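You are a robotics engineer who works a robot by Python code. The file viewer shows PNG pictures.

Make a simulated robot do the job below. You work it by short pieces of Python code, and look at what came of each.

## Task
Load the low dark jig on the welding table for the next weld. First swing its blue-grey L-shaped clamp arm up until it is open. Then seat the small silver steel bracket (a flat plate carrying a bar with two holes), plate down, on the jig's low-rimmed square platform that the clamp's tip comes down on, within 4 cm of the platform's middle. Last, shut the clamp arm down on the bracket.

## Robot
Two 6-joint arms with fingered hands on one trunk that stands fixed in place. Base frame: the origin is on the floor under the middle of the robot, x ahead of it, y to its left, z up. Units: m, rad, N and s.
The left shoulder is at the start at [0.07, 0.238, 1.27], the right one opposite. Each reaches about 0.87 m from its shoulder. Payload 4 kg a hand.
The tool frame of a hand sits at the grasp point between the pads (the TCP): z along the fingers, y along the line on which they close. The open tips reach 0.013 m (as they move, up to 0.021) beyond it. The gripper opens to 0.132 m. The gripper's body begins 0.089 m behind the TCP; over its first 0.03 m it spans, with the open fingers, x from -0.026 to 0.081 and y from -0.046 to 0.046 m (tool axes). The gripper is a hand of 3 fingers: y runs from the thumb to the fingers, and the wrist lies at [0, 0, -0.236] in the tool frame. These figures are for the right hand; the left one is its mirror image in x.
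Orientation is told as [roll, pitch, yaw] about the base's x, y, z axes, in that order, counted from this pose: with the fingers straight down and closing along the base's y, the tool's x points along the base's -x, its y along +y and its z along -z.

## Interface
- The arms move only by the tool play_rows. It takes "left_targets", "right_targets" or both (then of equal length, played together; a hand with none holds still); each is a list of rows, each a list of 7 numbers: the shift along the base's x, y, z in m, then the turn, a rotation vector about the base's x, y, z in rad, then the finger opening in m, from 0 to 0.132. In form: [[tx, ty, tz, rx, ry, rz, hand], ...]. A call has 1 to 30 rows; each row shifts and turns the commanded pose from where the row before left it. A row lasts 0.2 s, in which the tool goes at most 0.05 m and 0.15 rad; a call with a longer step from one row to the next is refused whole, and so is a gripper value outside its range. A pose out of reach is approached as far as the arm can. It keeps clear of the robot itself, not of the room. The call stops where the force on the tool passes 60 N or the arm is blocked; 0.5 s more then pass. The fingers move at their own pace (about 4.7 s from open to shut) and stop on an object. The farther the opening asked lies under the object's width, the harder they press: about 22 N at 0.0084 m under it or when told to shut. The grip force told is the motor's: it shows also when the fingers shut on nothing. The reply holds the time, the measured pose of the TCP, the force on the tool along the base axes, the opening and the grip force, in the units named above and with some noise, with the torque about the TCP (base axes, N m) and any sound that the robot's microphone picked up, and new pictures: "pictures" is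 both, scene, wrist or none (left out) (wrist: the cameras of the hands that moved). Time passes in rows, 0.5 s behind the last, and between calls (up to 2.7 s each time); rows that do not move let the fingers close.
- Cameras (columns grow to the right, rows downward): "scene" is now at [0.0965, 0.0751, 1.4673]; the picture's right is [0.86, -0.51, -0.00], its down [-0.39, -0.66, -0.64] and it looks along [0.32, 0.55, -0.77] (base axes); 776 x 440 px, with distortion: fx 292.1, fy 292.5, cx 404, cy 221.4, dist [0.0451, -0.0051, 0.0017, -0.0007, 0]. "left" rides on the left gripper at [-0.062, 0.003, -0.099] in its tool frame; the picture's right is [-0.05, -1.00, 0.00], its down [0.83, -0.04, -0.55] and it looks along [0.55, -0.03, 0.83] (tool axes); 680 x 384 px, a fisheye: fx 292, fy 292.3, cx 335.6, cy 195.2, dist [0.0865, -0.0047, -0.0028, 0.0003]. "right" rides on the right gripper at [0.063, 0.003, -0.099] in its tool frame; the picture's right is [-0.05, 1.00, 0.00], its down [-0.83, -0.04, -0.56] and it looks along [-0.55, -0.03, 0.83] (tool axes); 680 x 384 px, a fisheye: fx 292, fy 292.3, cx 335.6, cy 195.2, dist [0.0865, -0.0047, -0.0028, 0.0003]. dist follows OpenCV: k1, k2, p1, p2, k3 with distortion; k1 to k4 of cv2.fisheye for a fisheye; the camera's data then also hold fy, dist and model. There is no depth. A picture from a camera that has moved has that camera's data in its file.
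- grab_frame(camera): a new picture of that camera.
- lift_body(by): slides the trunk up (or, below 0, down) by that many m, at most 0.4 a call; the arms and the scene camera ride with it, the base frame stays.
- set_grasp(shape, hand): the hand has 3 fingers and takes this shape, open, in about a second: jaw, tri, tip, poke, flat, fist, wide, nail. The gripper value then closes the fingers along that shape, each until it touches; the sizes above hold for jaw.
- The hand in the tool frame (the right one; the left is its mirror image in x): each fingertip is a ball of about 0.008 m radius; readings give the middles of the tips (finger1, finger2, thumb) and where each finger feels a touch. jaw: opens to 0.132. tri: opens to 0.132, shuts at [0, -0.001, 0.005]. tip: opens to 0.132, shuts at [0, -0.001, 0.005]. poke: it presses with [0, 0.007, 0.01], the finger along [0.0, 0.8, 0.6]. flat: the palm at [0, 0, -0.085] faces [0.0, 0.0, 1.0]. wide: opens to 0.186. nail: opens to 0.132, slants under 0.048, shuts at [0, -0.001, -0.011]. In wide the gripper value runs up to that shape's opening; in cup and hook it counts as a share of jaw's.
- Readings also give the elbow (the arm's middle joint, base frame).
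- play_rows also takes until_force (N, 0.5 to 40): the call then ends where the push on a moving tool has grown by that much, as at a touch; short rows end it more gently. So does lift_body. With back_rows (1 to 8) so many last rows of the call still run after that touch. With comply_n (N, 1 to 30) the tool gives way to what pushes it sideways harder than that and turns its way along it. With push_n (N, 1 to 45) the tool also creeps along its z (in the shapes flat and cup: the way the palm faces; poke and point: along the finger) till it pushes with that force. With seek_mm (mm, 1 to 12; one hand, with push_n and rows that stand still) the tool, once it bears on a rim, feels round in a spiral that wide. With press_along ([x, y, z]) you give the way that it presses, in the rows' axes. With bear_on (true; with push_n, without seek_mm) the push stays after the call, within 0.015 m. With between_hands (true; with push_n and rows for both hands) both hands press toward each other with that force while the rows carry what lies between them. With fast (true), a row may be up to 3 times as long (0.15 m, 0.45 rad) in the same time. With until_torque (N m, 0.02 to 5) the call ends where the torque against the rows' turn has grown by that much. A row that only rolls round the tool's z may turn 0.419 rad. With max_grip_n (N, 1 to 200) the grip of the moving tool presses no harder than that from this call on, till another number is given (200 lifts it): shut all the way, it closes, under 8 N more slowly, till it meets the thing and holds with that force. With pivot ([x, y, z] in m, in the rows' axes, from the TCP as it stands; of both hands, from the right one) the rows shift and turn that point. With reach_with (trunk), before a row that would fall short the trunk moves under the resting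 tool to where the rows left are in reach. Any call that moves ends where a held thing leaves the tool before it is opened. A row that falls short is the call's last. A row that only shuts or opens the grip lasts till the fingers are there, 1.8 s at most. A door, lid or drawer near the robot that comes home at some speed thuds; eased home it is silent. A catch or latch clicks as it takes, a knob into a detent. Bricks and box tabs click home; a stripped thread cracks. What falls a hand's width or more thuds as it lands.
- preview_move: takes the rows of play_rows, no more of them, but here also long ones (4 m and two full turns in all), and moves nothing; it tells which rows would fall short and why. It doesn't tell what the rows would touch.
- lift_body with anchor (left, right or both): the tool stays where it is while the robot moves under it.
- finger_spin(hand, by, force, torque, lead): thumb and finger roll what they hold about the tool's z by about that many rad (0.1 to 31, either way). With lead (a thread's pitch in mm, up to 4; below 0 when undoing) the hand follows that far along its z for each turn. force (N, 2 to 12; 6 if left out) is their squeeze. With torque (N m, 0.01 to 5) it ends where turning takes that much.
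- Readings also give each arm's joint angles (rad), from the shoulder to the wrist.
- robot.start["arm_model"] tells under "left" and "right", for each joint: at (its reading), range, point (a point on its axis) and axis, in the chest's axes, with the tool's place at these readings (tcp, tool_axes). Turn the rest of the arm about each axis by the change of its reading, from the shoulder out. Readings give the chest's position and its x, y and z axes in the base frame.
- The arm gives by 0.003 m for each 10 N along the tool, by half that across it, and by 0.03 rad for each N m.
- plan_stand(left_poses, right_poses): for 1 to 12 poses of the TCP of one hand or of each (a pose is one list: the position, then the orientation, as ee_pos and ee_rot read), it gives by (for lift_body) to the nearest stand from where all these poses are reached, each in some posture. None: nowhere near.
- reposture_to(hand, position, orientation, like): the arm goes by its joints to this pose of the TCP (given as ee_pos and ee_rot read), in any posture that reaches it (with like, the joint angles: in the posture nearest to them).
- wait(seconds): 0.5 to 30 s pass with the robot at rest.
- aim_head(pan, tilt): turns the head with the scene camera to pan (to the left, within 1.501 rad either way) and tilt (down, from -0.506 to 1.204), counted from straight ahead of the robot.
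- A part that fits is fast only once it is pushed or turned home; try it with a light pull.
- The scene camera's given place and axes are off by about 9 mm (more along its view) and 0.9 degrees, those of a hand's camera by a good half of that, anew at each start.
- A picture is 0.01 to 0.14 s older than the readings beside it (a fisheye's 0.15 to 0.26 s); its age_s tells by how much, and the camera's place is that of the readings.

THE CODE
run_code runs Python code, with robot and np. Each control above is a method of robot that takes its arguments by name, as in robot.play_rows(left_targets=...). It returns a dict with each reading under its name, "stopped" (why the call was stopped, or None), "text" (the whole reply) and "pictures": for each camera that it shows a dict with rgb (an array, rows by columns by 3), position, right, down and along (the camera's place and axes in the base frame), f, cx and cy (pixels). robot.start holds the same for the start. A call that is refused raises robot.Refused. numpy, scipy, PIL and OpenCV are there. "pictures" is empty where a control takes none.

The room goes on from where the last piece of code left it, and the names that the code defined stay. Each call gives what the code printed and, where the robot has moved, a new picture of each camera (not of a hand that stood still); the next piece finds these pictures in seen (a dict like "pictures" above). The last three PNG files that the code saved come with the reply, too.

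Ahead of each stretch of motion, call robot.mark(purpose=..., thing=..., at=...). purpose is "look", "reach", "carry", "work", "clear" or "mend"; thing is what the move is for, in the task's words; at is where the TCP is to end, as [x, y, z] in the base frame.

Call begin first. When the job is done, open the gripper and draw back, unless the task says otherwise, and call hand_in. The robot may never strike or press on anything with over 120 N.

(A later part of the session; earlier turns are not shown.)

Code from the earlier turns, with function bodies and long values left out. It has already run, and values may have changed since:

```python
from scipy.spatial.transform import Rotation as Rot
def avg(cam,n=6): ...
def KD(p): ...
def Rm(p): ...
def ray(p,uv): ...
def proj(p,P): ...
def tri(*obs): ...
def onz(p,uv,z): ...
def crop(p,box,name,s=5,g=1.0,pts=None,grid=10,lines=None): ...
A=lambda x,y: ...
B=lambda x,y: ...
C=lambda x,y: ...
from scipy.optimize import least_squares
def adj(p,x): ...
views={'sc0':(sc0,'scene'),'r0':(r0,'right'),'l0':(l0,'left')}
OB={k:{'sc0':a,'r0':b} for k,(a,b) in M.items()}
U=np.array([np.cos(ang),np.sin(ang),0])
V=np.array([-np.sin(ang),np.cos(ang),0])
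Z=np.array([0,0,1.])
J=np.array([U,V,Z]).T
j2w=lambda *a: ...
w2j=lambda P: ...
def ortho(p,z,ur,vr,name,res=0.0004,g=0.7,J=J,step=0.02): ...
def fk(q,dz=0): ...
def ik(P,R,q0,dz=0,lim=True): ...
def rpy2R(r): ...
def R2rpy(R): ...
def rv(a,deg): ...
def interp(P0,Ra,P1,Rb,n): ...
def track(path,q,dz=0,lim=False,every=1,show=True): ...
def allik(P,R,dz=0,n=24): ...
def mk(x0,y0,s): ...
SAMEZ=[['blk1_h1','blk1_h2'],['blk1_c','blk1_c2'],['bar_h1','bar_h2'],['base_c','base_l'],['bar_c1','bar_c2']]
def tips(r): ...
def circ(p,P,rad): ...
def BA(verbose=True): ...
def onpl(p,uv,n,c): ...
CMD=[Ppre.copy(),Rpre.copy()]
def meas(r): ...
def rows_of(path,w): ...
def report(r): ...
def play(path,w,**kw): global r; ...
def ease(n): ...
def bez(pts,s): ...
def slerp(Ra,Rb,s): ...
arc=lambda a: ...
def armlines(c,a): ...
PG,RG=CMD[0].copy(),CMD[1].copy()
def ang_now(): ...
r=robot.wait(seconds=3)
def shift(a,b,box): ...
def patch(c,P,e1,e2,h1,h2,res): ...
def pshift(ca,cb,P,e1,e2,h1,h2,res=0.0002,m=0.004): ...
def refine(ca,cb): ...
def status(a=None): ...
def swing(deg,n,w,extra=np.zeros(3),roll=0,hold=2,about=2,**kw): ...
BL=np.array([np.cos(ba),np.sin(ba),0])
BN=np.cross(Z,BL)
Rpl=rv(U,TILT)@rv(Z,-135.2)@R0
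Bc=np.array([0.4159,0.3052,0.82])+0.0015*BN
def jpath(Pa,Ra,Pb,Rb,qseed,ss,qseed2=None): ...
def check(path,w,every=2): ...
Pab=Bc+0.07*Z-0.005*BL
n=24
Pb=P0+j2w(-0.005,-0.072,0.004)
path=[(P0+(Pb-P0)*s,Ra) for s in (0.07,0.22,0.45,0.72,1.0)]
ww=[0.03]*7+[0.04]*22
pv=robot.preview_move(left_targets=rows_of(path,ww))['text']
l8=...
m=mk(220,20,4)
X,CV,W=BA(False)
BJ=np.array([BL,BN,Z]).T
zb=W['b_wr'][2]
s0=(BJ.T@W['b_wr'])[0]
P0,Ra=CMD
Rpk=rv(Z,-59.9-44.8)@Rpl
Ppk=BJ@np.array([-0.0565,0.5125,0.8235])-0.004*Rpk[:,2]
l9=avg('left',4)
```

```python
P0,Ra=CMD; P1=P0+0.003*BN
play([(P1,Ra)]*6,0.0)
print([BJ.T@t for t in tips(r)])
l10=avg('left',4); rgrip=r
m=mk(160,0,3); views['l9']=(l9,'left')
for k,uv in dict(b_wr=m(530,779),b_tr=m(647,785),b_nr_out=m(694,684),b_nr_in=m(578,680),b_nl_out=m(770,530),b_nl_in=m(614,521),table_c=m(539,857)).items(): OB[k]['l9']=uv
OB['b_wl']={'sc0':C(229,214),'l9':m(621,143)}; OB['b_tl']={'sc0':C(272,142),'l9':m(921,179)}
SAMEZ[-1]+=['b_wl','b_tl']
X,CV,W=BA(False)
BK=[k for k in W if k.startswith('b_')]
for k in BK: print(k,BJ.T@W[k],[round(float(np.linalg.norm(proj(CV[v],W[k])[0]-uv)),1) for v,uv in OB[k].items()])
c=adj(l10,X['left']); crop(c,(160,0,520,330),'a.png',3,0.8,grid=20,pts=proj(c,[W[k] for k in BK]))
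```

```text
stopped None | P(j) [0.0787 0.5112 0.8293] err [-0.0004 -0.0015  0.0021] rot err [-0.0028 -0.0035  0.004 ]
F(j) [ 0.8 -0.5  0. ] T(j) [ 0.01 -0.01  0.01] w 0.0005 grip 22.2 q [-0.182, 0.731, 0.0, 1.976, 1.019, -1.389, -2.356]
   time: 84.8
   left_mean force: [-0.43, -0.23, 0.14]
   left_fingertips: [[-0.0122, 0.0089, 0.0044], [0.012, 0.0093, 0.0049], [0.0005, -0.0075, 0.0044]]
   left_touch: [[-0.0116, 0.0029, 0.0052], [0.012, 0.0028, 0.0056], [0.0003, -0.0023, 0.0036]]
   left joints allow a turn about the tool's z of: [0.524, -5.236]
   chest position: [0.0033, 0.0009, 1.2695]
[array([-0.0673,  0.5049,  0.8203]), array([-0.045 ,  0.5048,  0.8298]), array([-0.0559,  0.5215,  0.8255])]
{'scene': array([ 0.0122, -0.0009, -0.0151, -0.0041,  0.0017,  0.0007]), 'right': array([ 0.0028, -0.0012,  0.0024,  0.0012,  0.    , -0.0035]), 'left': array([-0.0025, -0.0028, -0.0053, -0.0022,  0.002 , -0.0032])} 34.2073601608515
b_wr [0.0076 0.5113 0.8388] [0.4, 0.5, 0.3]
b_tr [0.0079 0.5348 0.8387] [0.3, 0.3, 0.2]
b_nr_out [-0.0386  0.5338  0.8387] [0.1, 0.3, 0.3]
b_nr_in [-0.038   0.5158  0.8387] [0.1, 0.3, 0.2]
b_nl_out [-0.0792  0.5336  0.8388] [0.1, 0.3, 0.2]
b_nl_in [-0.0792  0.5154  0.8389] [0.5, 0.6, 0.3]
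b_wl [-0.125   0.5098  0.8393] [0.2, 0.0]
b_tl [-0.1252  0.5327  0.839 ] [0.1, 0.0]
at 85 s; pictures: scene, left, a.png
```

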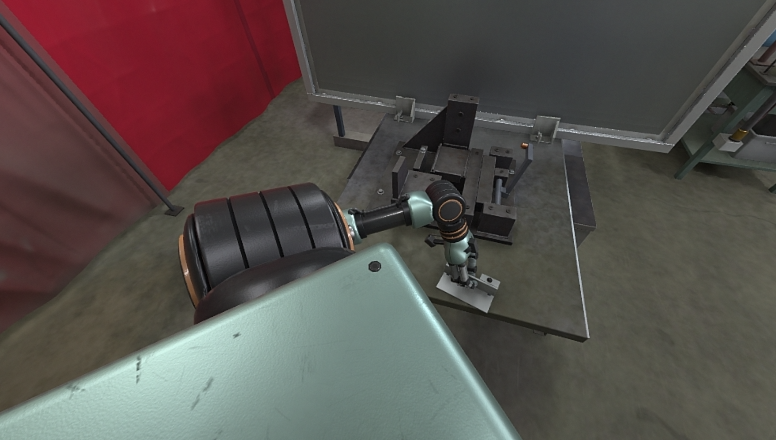

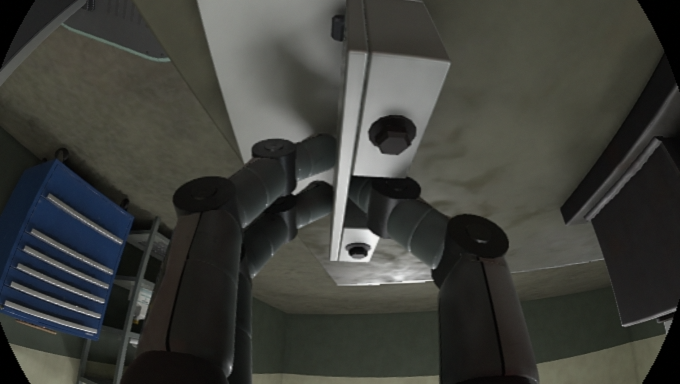

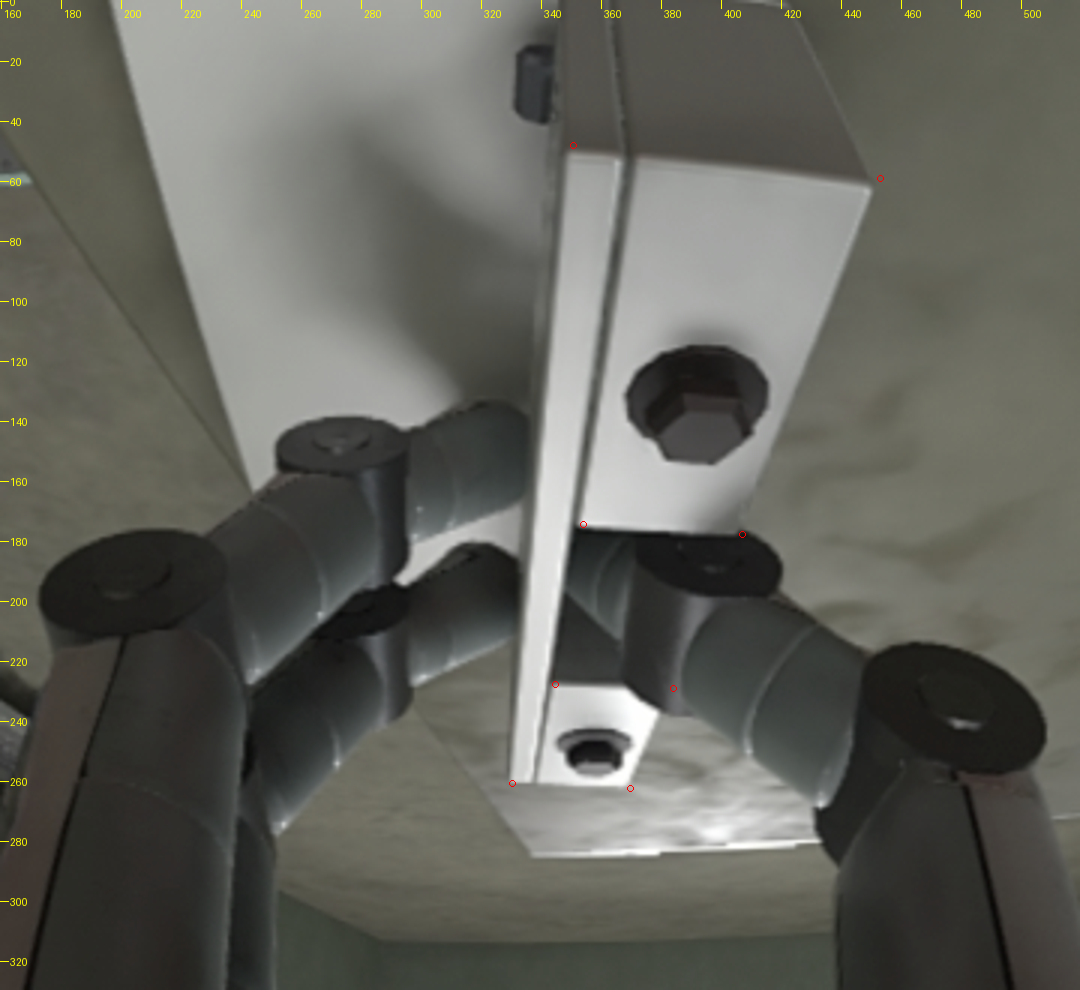

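```python
Pk,Rk=meas(rgrip)
BT={k:Rk.T@(W[k]-Pk) for k in BK}
bb=np.radians(-59.7); BL2=np.array([np.cos(bb),np.sin(bb),0]); BN2=np.cross(Z,BL2)
Bmid=BJ@np.array([-0.0587,0.4978,0.8005])
BOT=np.array([Rk.T@(Bmid+a_*0.0665*BL2+b_*0.036*BN2-Pk) for a_,b_ in ((-1,-1),(1,-1),(1,1),(-1,1))])
P0,Ra=CMD
Pl=P0+0.06*Z+0.005*U
Pup=j2w(-0.051,0.888,0.94)
n=28; path=[]
for k in range(1,n+1):
    s=k/n; sp=0.35*s+0.65*s*s*(3-2*s)
    t=np.clip((sp-0.12)/0.7,0,1)
    path.append((bez([Pl,j2w(0.10,0.52,0.985),j2w(0.07,0.68,0.965),j2w(-0.051,0.80,0.97),Pup],sp),slerp(Ra,Rpl,0.7*t+0.3*t*t*(3-2*t))))
check([(P0+0.03*Z,Ra),(Pl,Ra)]+path,0.0)
for P,R in path[1::2]:
    b_=(BOT@R.T+P)@J; print(b_.min(0).round(3),b_.max(0).round(3))
```

```text
30 0.03041381265149102 0.14178270031109605
1 [-0.11  0.84  0.    2.06  1.12 -1.46 -2.23] 0.0 tcp [0.084 0.513 0.887] cam [-0.03   0.543  0.944] wrist [-0.01  0.54  1.1 ]
3 [-0.09  0.86  0.    2.08  1.14 -1.47 -2.21] 0.0 tcp [0.086 0.515 0.9  ] cam [-0.029  0.545  0.957] wrist [-0.01  0.54  1.12]
5 [-0.05  0.89  0.    2.08  1.18 -1.49 -2.19] 0.0 tcp [0.087 0.522 0.916] cam [-0.027  0.552  0.973] wrist [-0.01  0.55  1.13]
7 [-0.03  0.94  0.    2.07  1.21 -1.48 -2.12] 0.0 tcp [0.087 0.536 0.932] cam [-0.029  0.559  0.989] wrist [-0.01  0.55  1.15]
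9 [-0.02  1.02  0.    2.07  1.22 -1.41 -1.94] 0.0 tcp [0.083 0.559 0.946] cam [-0.036  0.561  1.003] wrist [-0.01  0.56  1.16]
11 [-0.03  1.1   0.    2.05  1.2  -1.34 -1.72] 0.0 tcp [0.074 0.59  0.956] cam [-0.042  0.567  1.013] wrist [-0.02  0.57  1.17]
13 [-0.01  1.14  0.    2.01  1.14 -1.32 -1.49] 0.0 tcp [0.059 0.629 0.962] cam [-0.046  0.576  1.019] wrist [-0.03  0.59  1.18]
15 [ 0.04  1.11  0.    1.94  1.03 -1.37 -1.28] 0.0 tcp [0.041 0.673 0.965] cam [-0.046  0.592  1.022] wrist [-0.03  0.61  1.18]
17 [ 0.14  1.03  0.    1.83  0.89 -1.46 -1.12] 0.0 tcp [0.019 0.717 0.965] cam [-0.043  0.616  1.021] wrist [-0.03  0.63  1.18]
19 [ 0.25  0.95  0.    1.69  0.75 -1.53 -1.02] 0.0 tcp [-0.003  0.759  0.962] cam [-0.038  0.646  1.019] wrist [-0.03  0.67  1.18]
21 [ 0.37  0.87  0.    1.52  0.61 -1.57 -0.97] 0.0 tcp [-0.022  0.798  0.959] cam [-0.034  0.68   1.016] wrist [-0.03  0.7   1.17]
23 [ 0.47  0.82  0.    1.36  0.52 -1.55 -0.99] 0.0 tcp [-0.037  0.83   0.954] cam [-0.037  0.712  1.011] wrist [-0.04  0.73  1.17]
25 [ 0.56  0.8   0.    1.21  0.48 -1.49 -1.08] 0.0 tcp [-0.046  0.856  0.949] cam [-0.046  0.738  1.006] wrist [-0.05  0.76  1.16]
27 [ 0.64  0.77  0.    1.07  0.44 -1.44 -1.15] 0.0 tcp [-0.05   0.876  0.944] cam [-0.05   0.757  1.001] wrist [-0.05  0.78  1.16]
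29 [ 0.7   0.75  0.    0.98  0.41 -1.4  -1.2 ] 0.0 tcp [-0.051  0.888  0.94 ] cam [-0.051  0.77   0.997] wrist [-0.05  0.79  1.16]
every row is in reach
left fingertips at the last pose, as now bent (base frame): [[0.592, 0.648, 0.933], [0.607, 0.664, 0.942], [0.587, 0.668, 0.938]]
[0.007 0.448 0.871] [0.154 0.551 0.871]
[0.009 0.454 0.887] [0.156 0.558 0.887]
[0.011 0.472 0.903] [0.155 0.568 0.904]
[0.014 0.505 0.917] [0.149 0.58  0.917]
[0.004 0.526 0.927] [0.148 0.623 0.928]
[-0.01   0.553  0.933] [0.141 0.677 0.934]
[-0.022  0.589  0.936] [0.124 0.732 0.936]
[-0.033  0.632  0.935] [0.098 0.783 0.936]
[-0.042  0.679  0.933] [0.066 0.828 0.934]
[-0.049  0.725  0.93 ] [0.036 0.865 0.93 ]
[-0.057  0.763  0.925] [0.015 0.896 0.926]
[-0.066  0.789  0.92 ] [0.006 0.922 0.92 ]
[-0.07   0.808  0.915] [0.002 0.941 0.915]
[-0.071  0.821  0.911] [0.001 0.954 0.912]
at 85 s; pictures: scene
```

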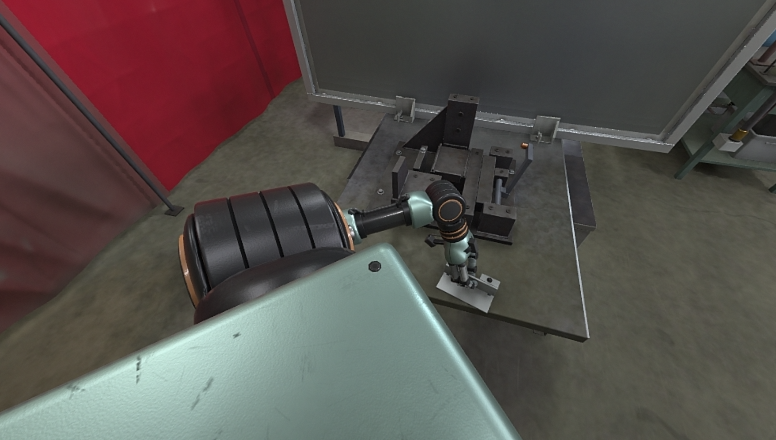

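```python
robot.mark(purpose='carry',thing='bracket',at=j2w(-0.051,0.896,0.897).tolist())
play([(P0+(Pl-P0)*s,Ra) for s in ease(9)],0.0)
l11=avg('left',2)
sh=shift(l10,l11,(360,40,440,170)); print(sh)
if not r['stopped'] and np.abs(sh[0]).max()<10 and sh[1]>0.85:
    play(path,0.0)
l12=avg('left',4); c=adj(l12,X['left']); P,R=meas(r)
crop(c,(120,0,560,330),'a.png',3,0.7,grid=20,pts=proj(c,[R@BT[k]+P for k in BK]+[W[k] for k in ('far_r','far_l','left_f','left_n','near_r','bar_h2','upr_b','bolt_m')]))
```

```text
stopped None | P(j) [0.083  0.5105 0.8892] err [-0.0011 -0.0022  0.002 ] rot err [-0.0028 -0.0035  0.002 ]
F(j) [ 0.2 -0.1 -5.6] T(j) [-0.01  0.01  0.02] w 0.0005 grip 21.9 q [-0.138, 0.873, 0.0, 2.094, 1.134, -1.429, -2.206]
   time: 86.9
   left_fingertips: [[-0.0122, 0.0089, 0.0044], [0.0114, 0.008, 0.0046], [0.0005, -0.0075, 0.0044]]
   left_touch: [[-0.0112, 0.0024, 0.0051], [0.0102, 0.0035, 0.0051], [0.0003, -0.0022, 0.0034]]
   left joints allow a turn about the tool's z of: [0.698, -5.061]
   chest position: [0.0037, 0.0015, 1.2696]
(array([-3.53, -1.49]), 0.971)
stopped None | P(j) [-0.052   0.8862  0.9421] err [-0.001  -0.0018  0.0021] rot err [ 0.0001 -0.0009 -0.0007]
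F(j) [-0.1  0.6 -5.7] T(j) [-0.    0.01  0.01] w 0.0004 grip 22.0 q [0.665, 0.773, 0.0, 1.038, 0.44, -1.428, -1.171]
   time: 93.5
   left_fingertips: [[-0.0122, 0.0089, 0.0044], [0.0114, 0.008, 0.0046], [0.0005, -0.0075, 0.0044]]
   left_touch: [[-0.0124, 0.003, 0.0049], [0.0108, 0.0032, 0.0048], [0.0001, -0.0024, 0.0047]]
   left joints allow a turn about the tool's z of: [1.745, -4.189]
   chest position: [0.0062, 0.0038, 1.2702]
at 94 s; pictures: scene, left, a.png
```

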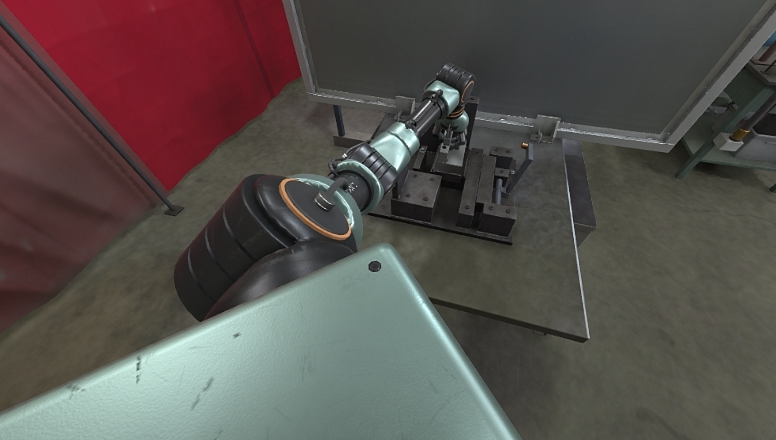

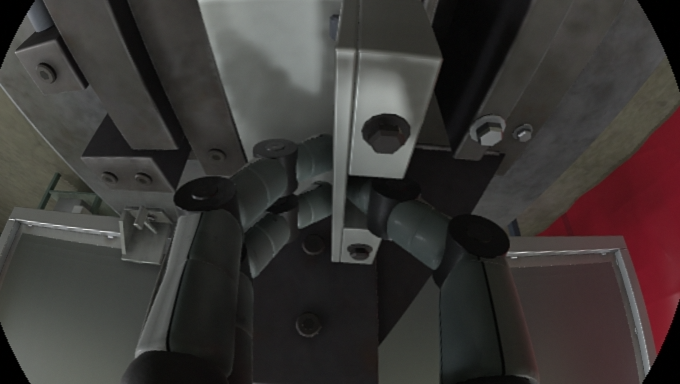

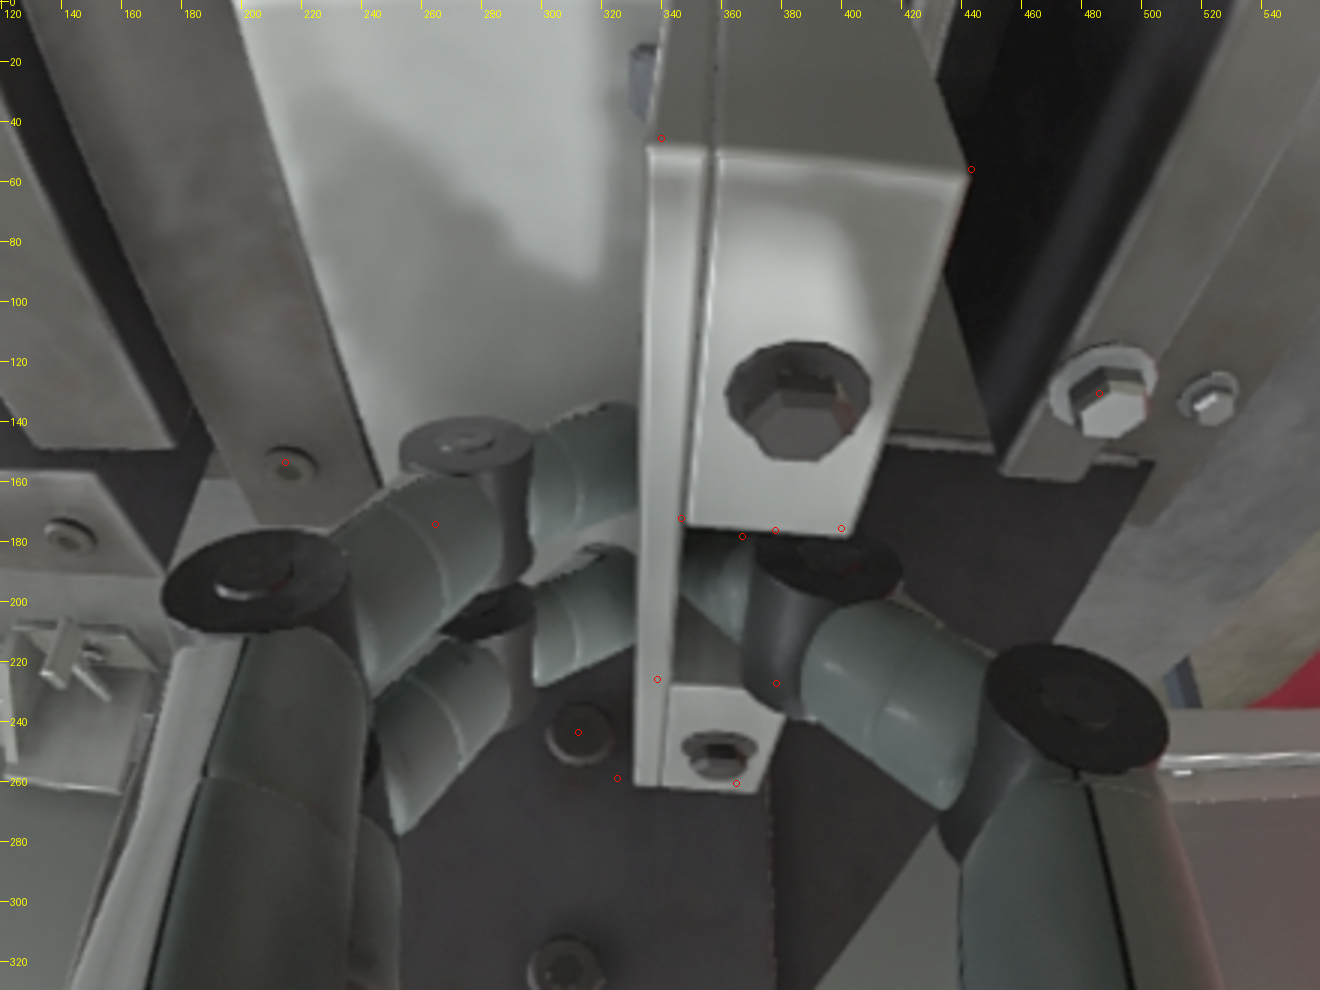

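```python
m=mk(120,0,3); views['l12']=(l12,'left')
for k,uv in dict(bar_h2=m(290,466),bolt_m=m(1106,398),upr_b=m(579,732),blk3_h1=m(68,538),blk3_h2=(108.5,179),blk2_h=(45,73)).items(): OB[k]['l12']=uv
X,CV,W=BA(False); c=CV['l12']
for k in ('far_r','far_l','left_f','left_n','near_r','tip_h','bar_h2','bolt_m','upr_b','blk3_h1','blk2_h'): print(k,w2j(W[k]),[round(float(np.linalg.norm(proj(CV[v],W[k])[0]-uv)),1) for v,uv in OB[k].items()])
BL3=np.array([BL2,BN2,Z]).T
BM={k:BL3.T@(W[k]-Bmid) for k in BK}
ob=dict(b_wl=m(646,146),b_tl=m(969,176),b_wr=m(634,786),b_tr=m(755,793),b_nl_in=m(687,524),b_nl_out=m(852,538),b_nr_in=m(671,684))
Rtar=np.array([V,-U,Z]).T
def fitB(c,ob,p0):
    f=lambda x:(proj(c,[Rot.from_rotvec(x[:3]).as_matrix()@Rtar@BM[k]+x[3:] for k in ob])-np.array(list(ob.values()))).ravel()
    o=least_squares(f,np.r_[0,0,0,p0],x_scale=.01); print('rot(j) deg',np.degrees(w2j(o.x[:3])),'mid',w2j(o.x[3:]),o.fun.round(1)); return o.x
xb=fitB(c,ob,j2w(-0.036,0.886,0.913))
Rb=Rot.from_rotvec(xb[:3]).as_matrix()@Rtar
cor=np.array([Rb@[a_*0.0665,b_*0.036,0.004]+xb[3:] for a_,b_ in ((-1,-1),(1,-1),(1,1),(-1,1),(-1,-1))]); print(cor@J)
c=adj(avg('right',5),X['right']); crop(c,(590,20,680,160),'b.png',7,0.6,lines=[proj(c,cor)],pts=proj(c,[W[k] for k in ('near_r','left_n','bar_h2','big_c','upr_b')]))
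c=adj(avg('scene',5),X['scene']); crop(c,(415,115,505,195),'c.png',10,0.6,lines=[proj(c,cor)],pts=proj(c,[W[k] for k in ('near_r','left_n','bar_h2','big_c','far_r')]))
```

```text
{'scene': array([ 0.0134, -0.0011, -0.0162, -0.0041,  0.0027, -0.0004]), 'right': array([ 0.0014, -0.0013,  0.0025,  0.0008, -0.0001, -0.0046]), 'left': array([-0.0045, -0.0033, -0.0033, -0.0023,  0.0016, -0.0032])} 38.71532265156298
far_r [0.0013 0.9709 0.8793] [0.5, 0.3, 0.2, 0.5, 0.7]
far_l [-0.0776  0.9656  0.8822] [0.1, 0.2, 0.9, 0.5]
left_f [-0.0854  0.9627  0.882 ] [0.1, 0.2, 0.1, 0.1]
left_n [-0.0862  0.8242  0.8808] [0.4, 0.7, 0.2, 0.4]
near_r [0.0019 0.8214 0.8804] [0.3, 0.3, 0.2]
tip_h [-0.0138  0.8393  0.9031] [0.2, 0.4, 0.1, 0.1]
bar_h2 [0.037  0.951  0.8765] [0.1, 0.3, 0.2, 0.3, 0.2, 0.3, 0.6, 0.1]
bolt_m [-0.133   0.8893  0.9003] [0.6, 0.6, 0.3, 0.5, 0.3]
upr_b [-0.0384  0.9796  0.9304] [0.5, 0.3, 0.2, 0.4]
blk3_h1 [0.0949 0.9548 0.8977] [0.2, 0.2, 0.3, 0.2]
blk2_h [0.1166 0.8553 0.8943] [0.1, 0.2, 0.2, 0.1]
rot(j) deg [-0.2956  2.8851  1.8135] mid [-0.0388  0.8855  0.9132] [ 0.7 -0.4 -0.4 -0.4  0.6 -0.9 -0.2 -0.3 -0.   0.8 -0.8  0.5  0.1  0.7]
[[-0.0006  0.8202  0.9157]
 [-0.0048  0.9531  0.9151]
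 [-0.0767  0.9509  0.9188]
 [-0.0724  0.8179  0.9193]
 [-0.0006  0.8202  0.9157]]
at 94 s; pictures: b.png, c.png
```

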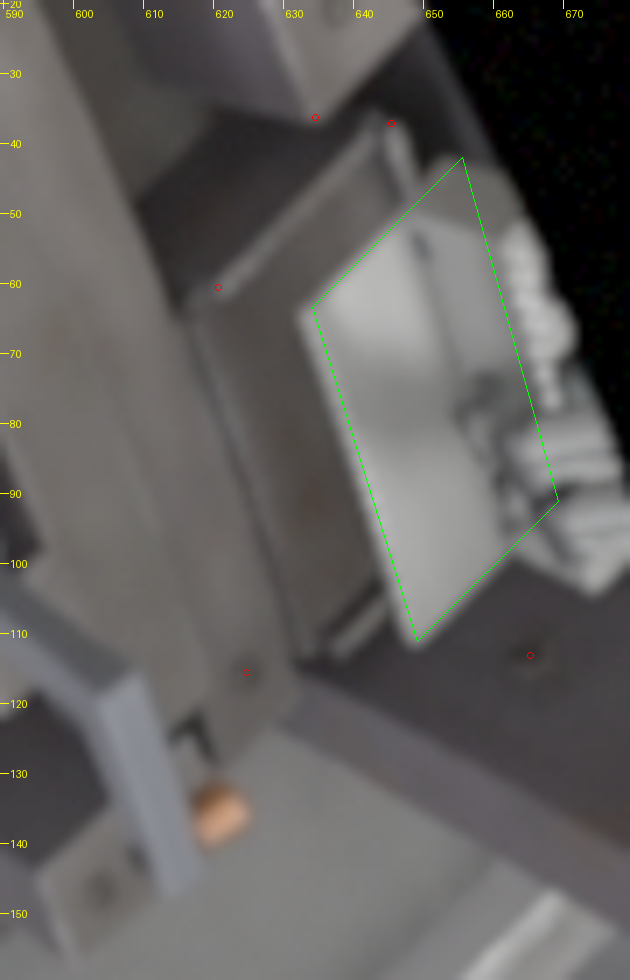

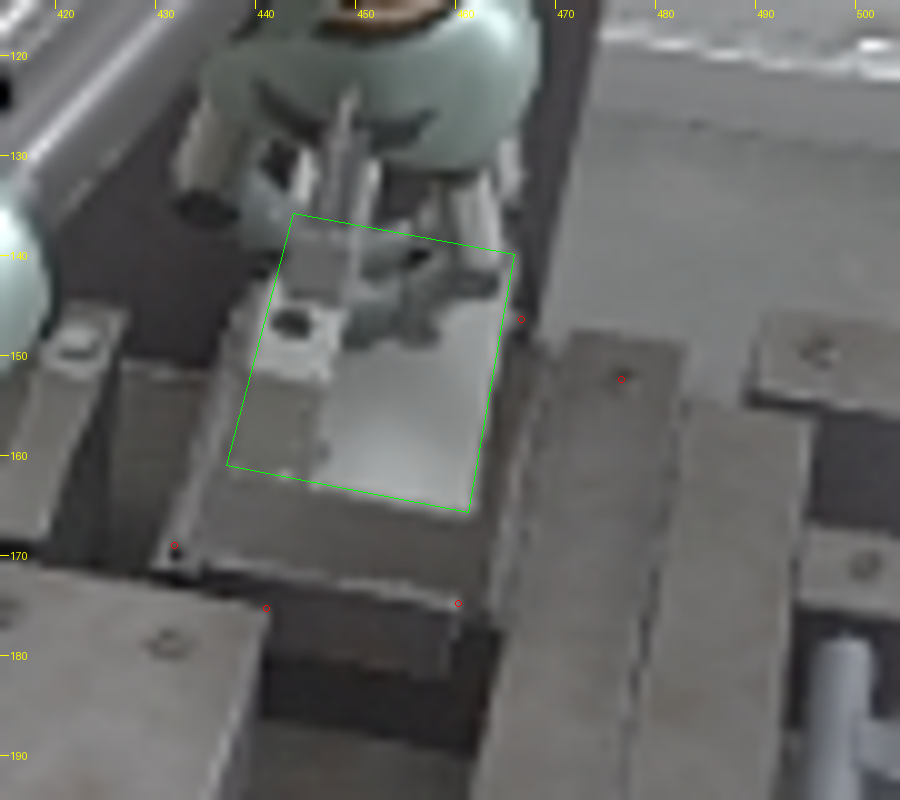

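```python
P,R=meas(r); dR=Rot.from_rotvec(j2w(np.radians([0.2,-2.7,-1.6]))).as_matrix()
tgt=j2w(-0.037,0.895,0.887)
dP=tgt-dR@(xb[3:]-P)-P; P0,Ra=CMD; Pw=P+dP
print(w2j(dP))
play([(bez([P0,P0+dP*[1,1,0.4],P0+dP],s),slerp(Ra,dR@Ra,s*1.3)) for s in ease(7)],0.0)
e=Pw-meas(r)[0]; print('left over',w2j(e))
if np.linalg.norm(r['left_contact_force']-np.array([0,0,-5.7]))<2.5 and np.linalg.norm(e)<0.005:
    P0,Ra=CMD; e[2]=0; e*=0.7
    play([(P0+e*min(1,k/2)-0.002*k*Z,Ra) for k in range(1,15)],0.0,until_force=7)
print('bottom z',0.887+meas(r)[0][2]-Pw[2], w2j(meas(r)[0]-Pw))
crop(avg('right',4),(590,20,680,160),'b.png',7,0.6)
crop(avg('scene',4),(415,115,505,195),'c.png',10,0.6)
```

```text
[ 0.0005  0.0098 -0.0269]
stopped None | P(j) [-0.0509  0.8962  0.9159] err [-0.0004 -0.0016  0.0028] rot err [-0.0025  0.0024  0.0006]
F(j) [ 0.1  0.5 -6. ] T(j) [-0.01  0.01  0.02] w 0.0004 grip 21.8 q [0.675, 0.761, 0.0, 0.932, 0.483, -1.319, -1.232]
   time: 95.2
   left_fingertips: [[-0.0122, 0.0089, 0.0044], [0.0114, 0.008, 0.0046], [0.0005, -0.0075, 0.0044]]
   left_touch: [[-0.0116, 0.0027, 0.0054], [0.0109, 0.0036, 0.0049], [0.0002, -0.0018, 0.0045]]
   left joints allow a turn about the tool's z of: [1.745, -4.189]
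   chest position: [0.0062, 0.0038, 1.2702]
left over [-0.0005 -0.0002 -0.0007]
stopped stopped in row 11 (left hand): the force on the tool changed by as much as was asked; the commanded pose now lies on the row's line, as far along as the tool got | P(j) [-0.051   0.8958  0.9019] err [0. 0. 0.] rot err [0. 0. 0.]
F(j) [ 0.8  1.2 -1.7] T(j) [ 0.04 -0.02 -0.03] w 0.0 grip 22.0 q [0.668, 0.749, 0.0, 0.899, 0.48, -1.281, -1.241]
   time: 97.9
   left_fingertips: [[-0.0125, 0.0088, 0.0045], [0.0114, 0.008, 0.0046], [0.0005, -0.0075, 0.0044]]
   left_touch: [[-0.0116, 0.0033, 0.0055], [0.0113, 0.0031, 0.0053], [0.0, -0.0013, 0.0038]]
   left joints allow a turn about the tool's z of: [1.745, -4.189]
   chest position: [0.0037, 0.0026, 1.2704]
   stopped in row 11 (left hand): the force on the tool changed by as much as was asked; the commanded pose now lies on the row's line, as far along as the tool got
bottom z 0.8736919298686032 [ 0.0005 -0.0001 -0.0133]
at 98 s; pictures: scene, left, b.png, c.png
```

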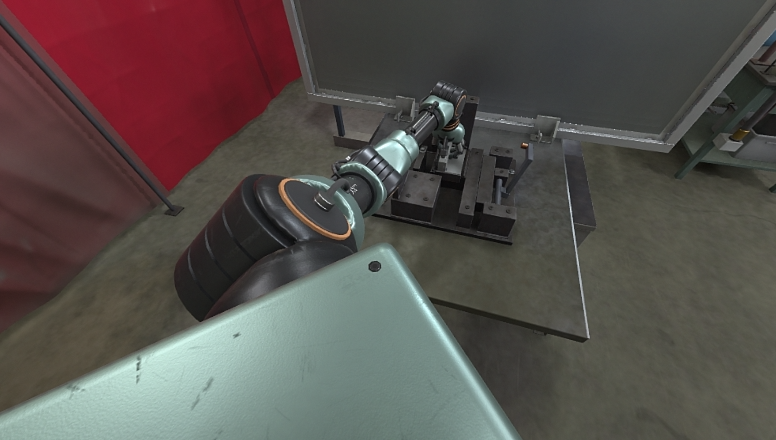

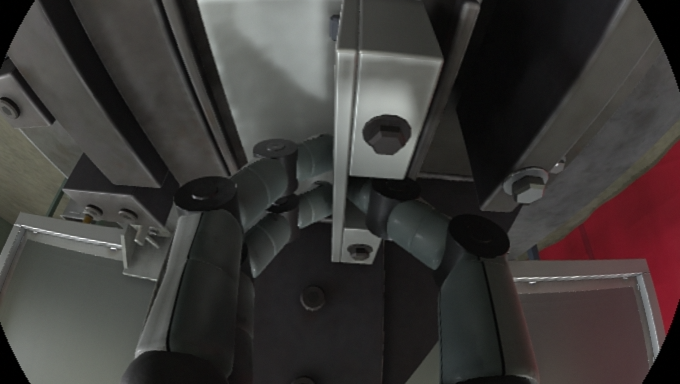

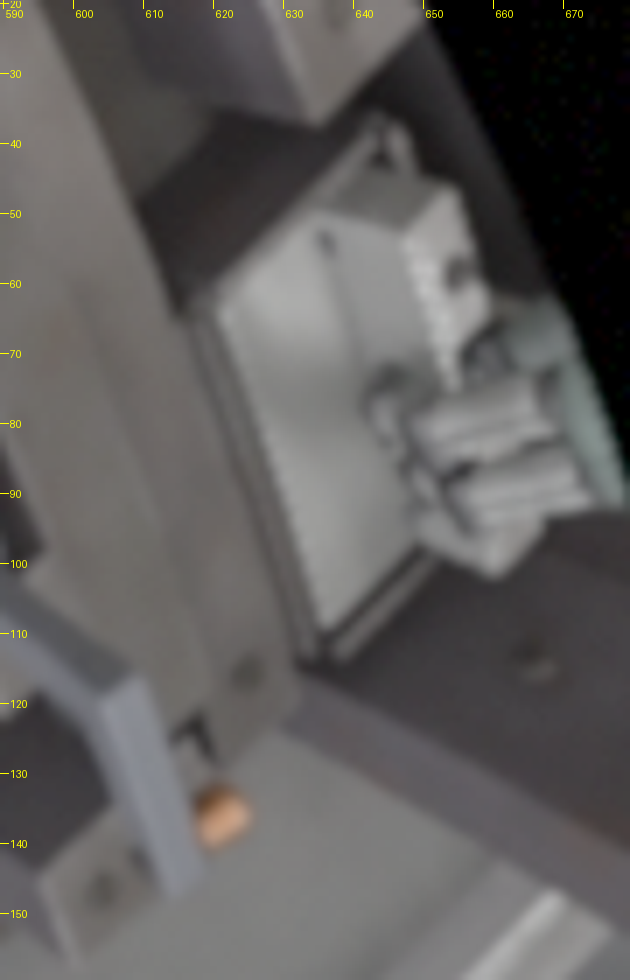

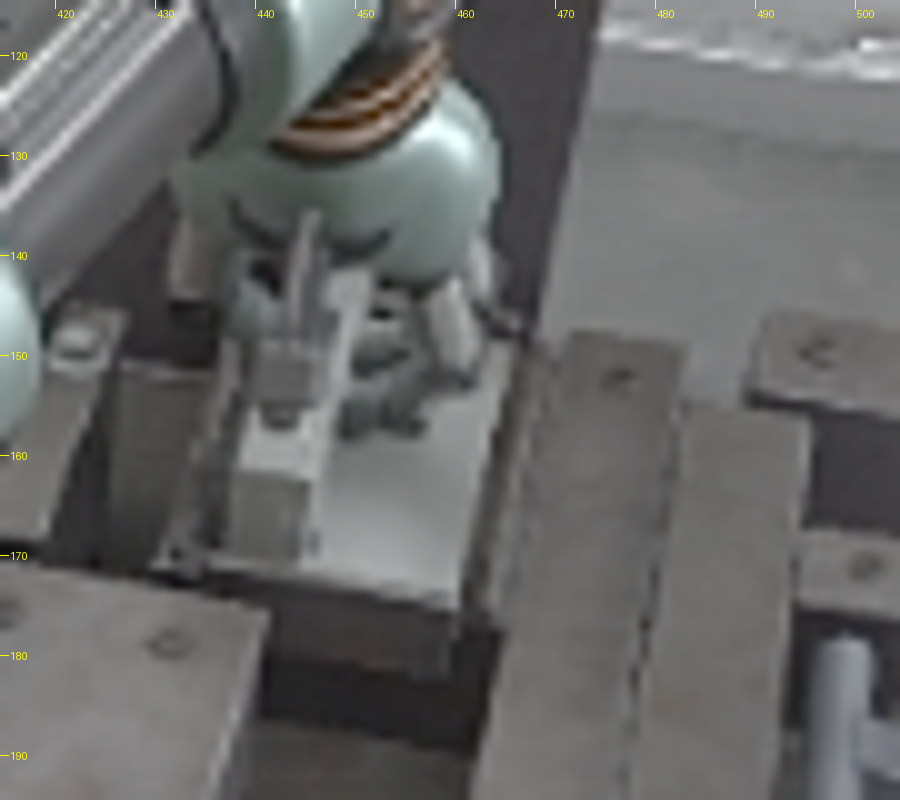

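```python
P0,Ra=CMD
play([(P0-0.001*Z,Ra)],0.0)
robot.mark(purpose='clear',thing='bracket',at=(P0+0.05*Z).tolist())
play([(CMD[0],Ra)],0.028)
CMD[:]=meas(r); P0,Ra=CMD
AO=100.3
PG=j2w(-0.0035,0.792,0.8965)-0.004*RG[:,2]
Pgo,Rgo=arc(AO); Ppo=Pgo-0.05*V
Pl=P0+0.04*Z
path=[(P0+(Pl-P0)*s,Ra) for s in (0.08,0.25,0.48,0.74,1)]
n=25
for k in range(1,n+1):
    s=k/n; sp=0.5*s+0.5*np.sin(s*np.pi/2); t=np.clip((sp-0.04)/0.92,0,1)
    path.append((bez([Pl,j2w(-0.05,0.87,1.0),j2w(0.02,0.70,0.995),Ppo],sp),slerp(Ra,Rgo,t)))
ww=[0.028]*6+[0.04]*24
check(path,ww)
```

```text
stopped None | P(j) [-0.0521  0.894   0.9004] err [-0.0011 -0.0018 -0.0005] rot err [ 0.004  -0.0019 -0.0018]
F(j) [0.3 2.2 0.3] T(j) [ 0.03 -0.01 -0.01] w 0.0 grip 22.7 q [0.66, 0.752, 0.0, 0.908, 0.483, -1.278, -1.237]
   time: 98.4
   left_fingertips: [[-0.0125, 0.0088, 0.0045], [0.0114, 0.008, 0.0046], [0.0005, -0.0075, 0.0044]]
   left_touch: [[-0.0118, 0.0026, 0.0046], [0.0111, 0.0033, 0.0055], [-0.0004, -0.0025, 0.0039]]
   left joints allow a turn about the tool's z of: [1.745, -4.189]
   chest position: [0.0036, 0.0021, 1.2705]
stopped None | P(j) [-0.0514  0.8942  0.9003] err [-0.0004 -0.0016 -0.0006] rot err [ 0.001 -0.    -0.001]
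F(j) [ 0.4 -0.2 -0.3] T(j) [-0.01  0.01  0.  ] w 0.0276 grip 0.1 q [0.668, 0.749, 0.0, 0.895, 0.478, -1.278, -1.241]
   time: 100.8
   left_mean force: [0.41, -0.31, 0.01]
   left_fingertips: [[-0.0124, 0.0222, 0.0049], [0.0127, 0.0213, 0.0045], [0.0002, -0.023, 0.004]]
   left joints allow a turn about the tool's z of: [1.745, -4.189]
   chest position: [0.0034, 0.0021, 1.2705]
30 0.014813133731938148 0.06168986666762365
1 [ 0.69  0.75  0.    0.88  0.47 -1.29 -1.25] 0.0 tcp [-0.051  0.894  0.91 ] cam [-0.057  0.776  0.967] wrist [-0.06  0.8   1.13]
3 [ 0.7   0.76  0.    0.92  0.48 -1.34 -1.24] 0.0 tcp [-0.051  0.894  0.93 ] cam [-0.057  0.776  0.986] wrist [-0.06  0.8   1.15]
5 [ 0.68  0.78  0.    1.01  0.48 -1.39 -1.21] 0.0 tcp [-0.051  0.889  0.949] cam [-0.056  0.77   1.004] wrist [-0.06  0.79  1.16]
7 [ 0.53  0.81  0.    1.25  0.42 -1.41 -1.04] 0.0 tcp [-0.046  0.874  0.963] cam [-0.045  0.75   1.005] wrist [-0.04  0.75  1.17]
9 [ 0.42  0.8   0.    1.46  0.31 -1.43 -0.9 ] 0.0 tcp [-0.037  0.853  0.974] cam [-0.03   0.725  1.002] wrist [-0.02  0.71  1.16]
11 [ 0.34  0.75  0.    1.61  0.14 -1.48 -0.81] 0.0 tcp [-0.024  0.83   0.982] cam [-0.013  0.7    0.996] wrist [0.   0.67 1.15]
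13 [ 0.29  0.65  0.    1.73 -0.07 -1.52 -0.78] 0.0 tcp [-0.008  0.806  0.987] cam [0.007 0.675 0.988] wrist [0.03 0.63 1.14]
15 [ 0.26  0.5   0.    1.79 -0.32 -1.53 -0.79] 0.0 tcp [0.011 0.784 0.99 ] cam [0.03  0.654 0.977] wrist [0.06 0.6  1.12]
17 [ 0.25  0.34  0.    1.8  -0.58 -1.48 -0.81] 0.0 tcp [0.033 0.765 0.992] cam [0.054 0.637 0.966] wrist [0.09 0.57 1.1 ]
19 [ 0.26  0.2   0.    1.77 -0.81 -1.41 -0.81] 0.0 tcp [0.055 0.75  0.992] cam [0.078 0.626 0.955] wrist [0.13 0.54 1.08]
21 [ 0.27  0.08  0.    1.7  -1.02 -1.33 -0.76] 0.0 tcp [0.079 0.74  0.992] cam [0.103 0.62  0.944] wrist [0.16 0.53 1.07]
23 [ 0.3  -0.01  0.    1.6  -1.21 -1.28 -0.67] 0.0 tcp [0.102 0.734 0.991] cam [0.127 0.618 0.934] wrist [0.19 0.52 1.05]
25 [ 0.34 -0.07  0.    1.48 -1.36 -1.25 -0.57] 0.0 tcp [0.124 0.733 0.99 ] cam [0.149 0.621 0.926] wrist [0.21 0.52 1.03]
27 [ 0.4  -0.1   0.    1.35 -1.48 -1.25 -0.47] 0.0 tcp [0.145 0.734 0.989] cam [0.17  0.627 0.918] wrist [0.24 0.52 1.02]
29 [ 0.45 -0.12  0.    1.26 -1.52 -1.25 -0.42] 0.0 tcp [0.163 0.738 0.988] cam [0.188 0.631 0.916] wrist [0.26 0.52 1.01]
every row is in reach
left fingertips at the last pose, as now bent (base frame): [[0.658, 0.402, 0.968], [0.664, 0.402, 0.991], [0.62, 0.418, 0.99]]
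at 101 s; pictures: scene, left
```

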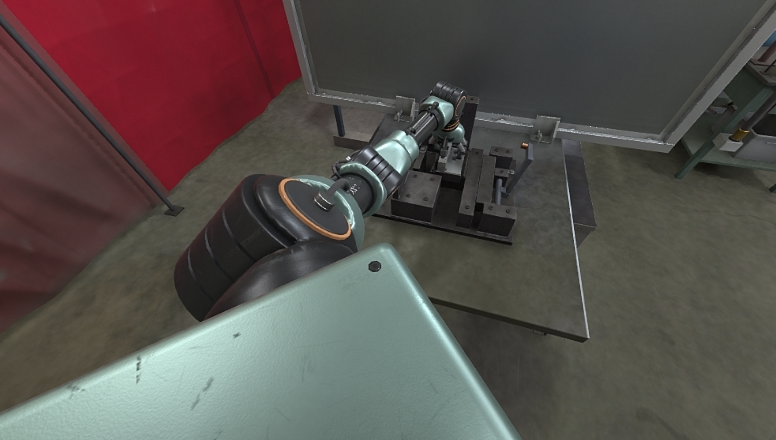

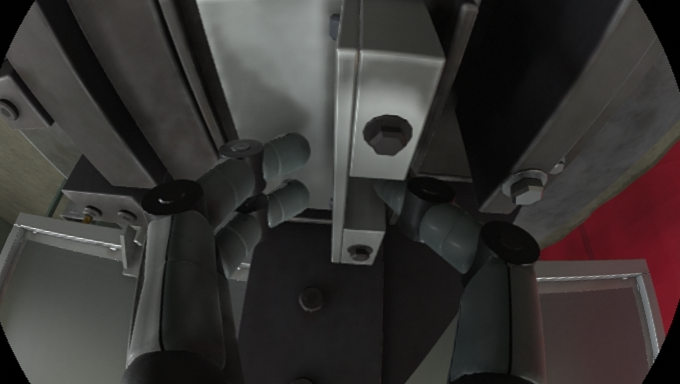

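```python
robot.mark(purpose='reach',thing='clamp arm',at=Pgo.tolist())
play(path,ww)
l13=avg('left',3); c=adj(l13,X['left']); crop(c,(220,20,480,280),'a.png',4,0.55,lines=armlines(c,AO),grid=20)
r3=avg('right',6); sc3=avg('scene',6)
crop(r3,(590,20,680,160),'b.png',7,0.6); crop(sc3,(415,115,505,195),'c.png',10,0.6)
```

```text
stopped None | P(j) [0.1638 0.7413 0.9853] err [ 0.0005  0.0029 -0.0025] rot err [ 0.0054 -0.0036 -0.0028]
F(j) [ 0.  -0.4 -0.1] T(j) [-0.01 -0.01 -0.02] w 0.0403 grip 0.0 q [0.443, -0.115, 0.0, 1.269, -1.518, -1.248, -0.419]
   time: 107.9
   left_fingertips: [[-0.0125, 0.0278, 0.0047], [0.0127, 0.0282, 0.0056], [-0.0002, -0.0292, 0.0041]]
   left joints allow a turn about the tool's z of: [2.443, -3.316]
   chest position: [0.005, 0.0009, 1.2712]
at 108 s; pictures: scene, left, a.png, b.png, c.png
```

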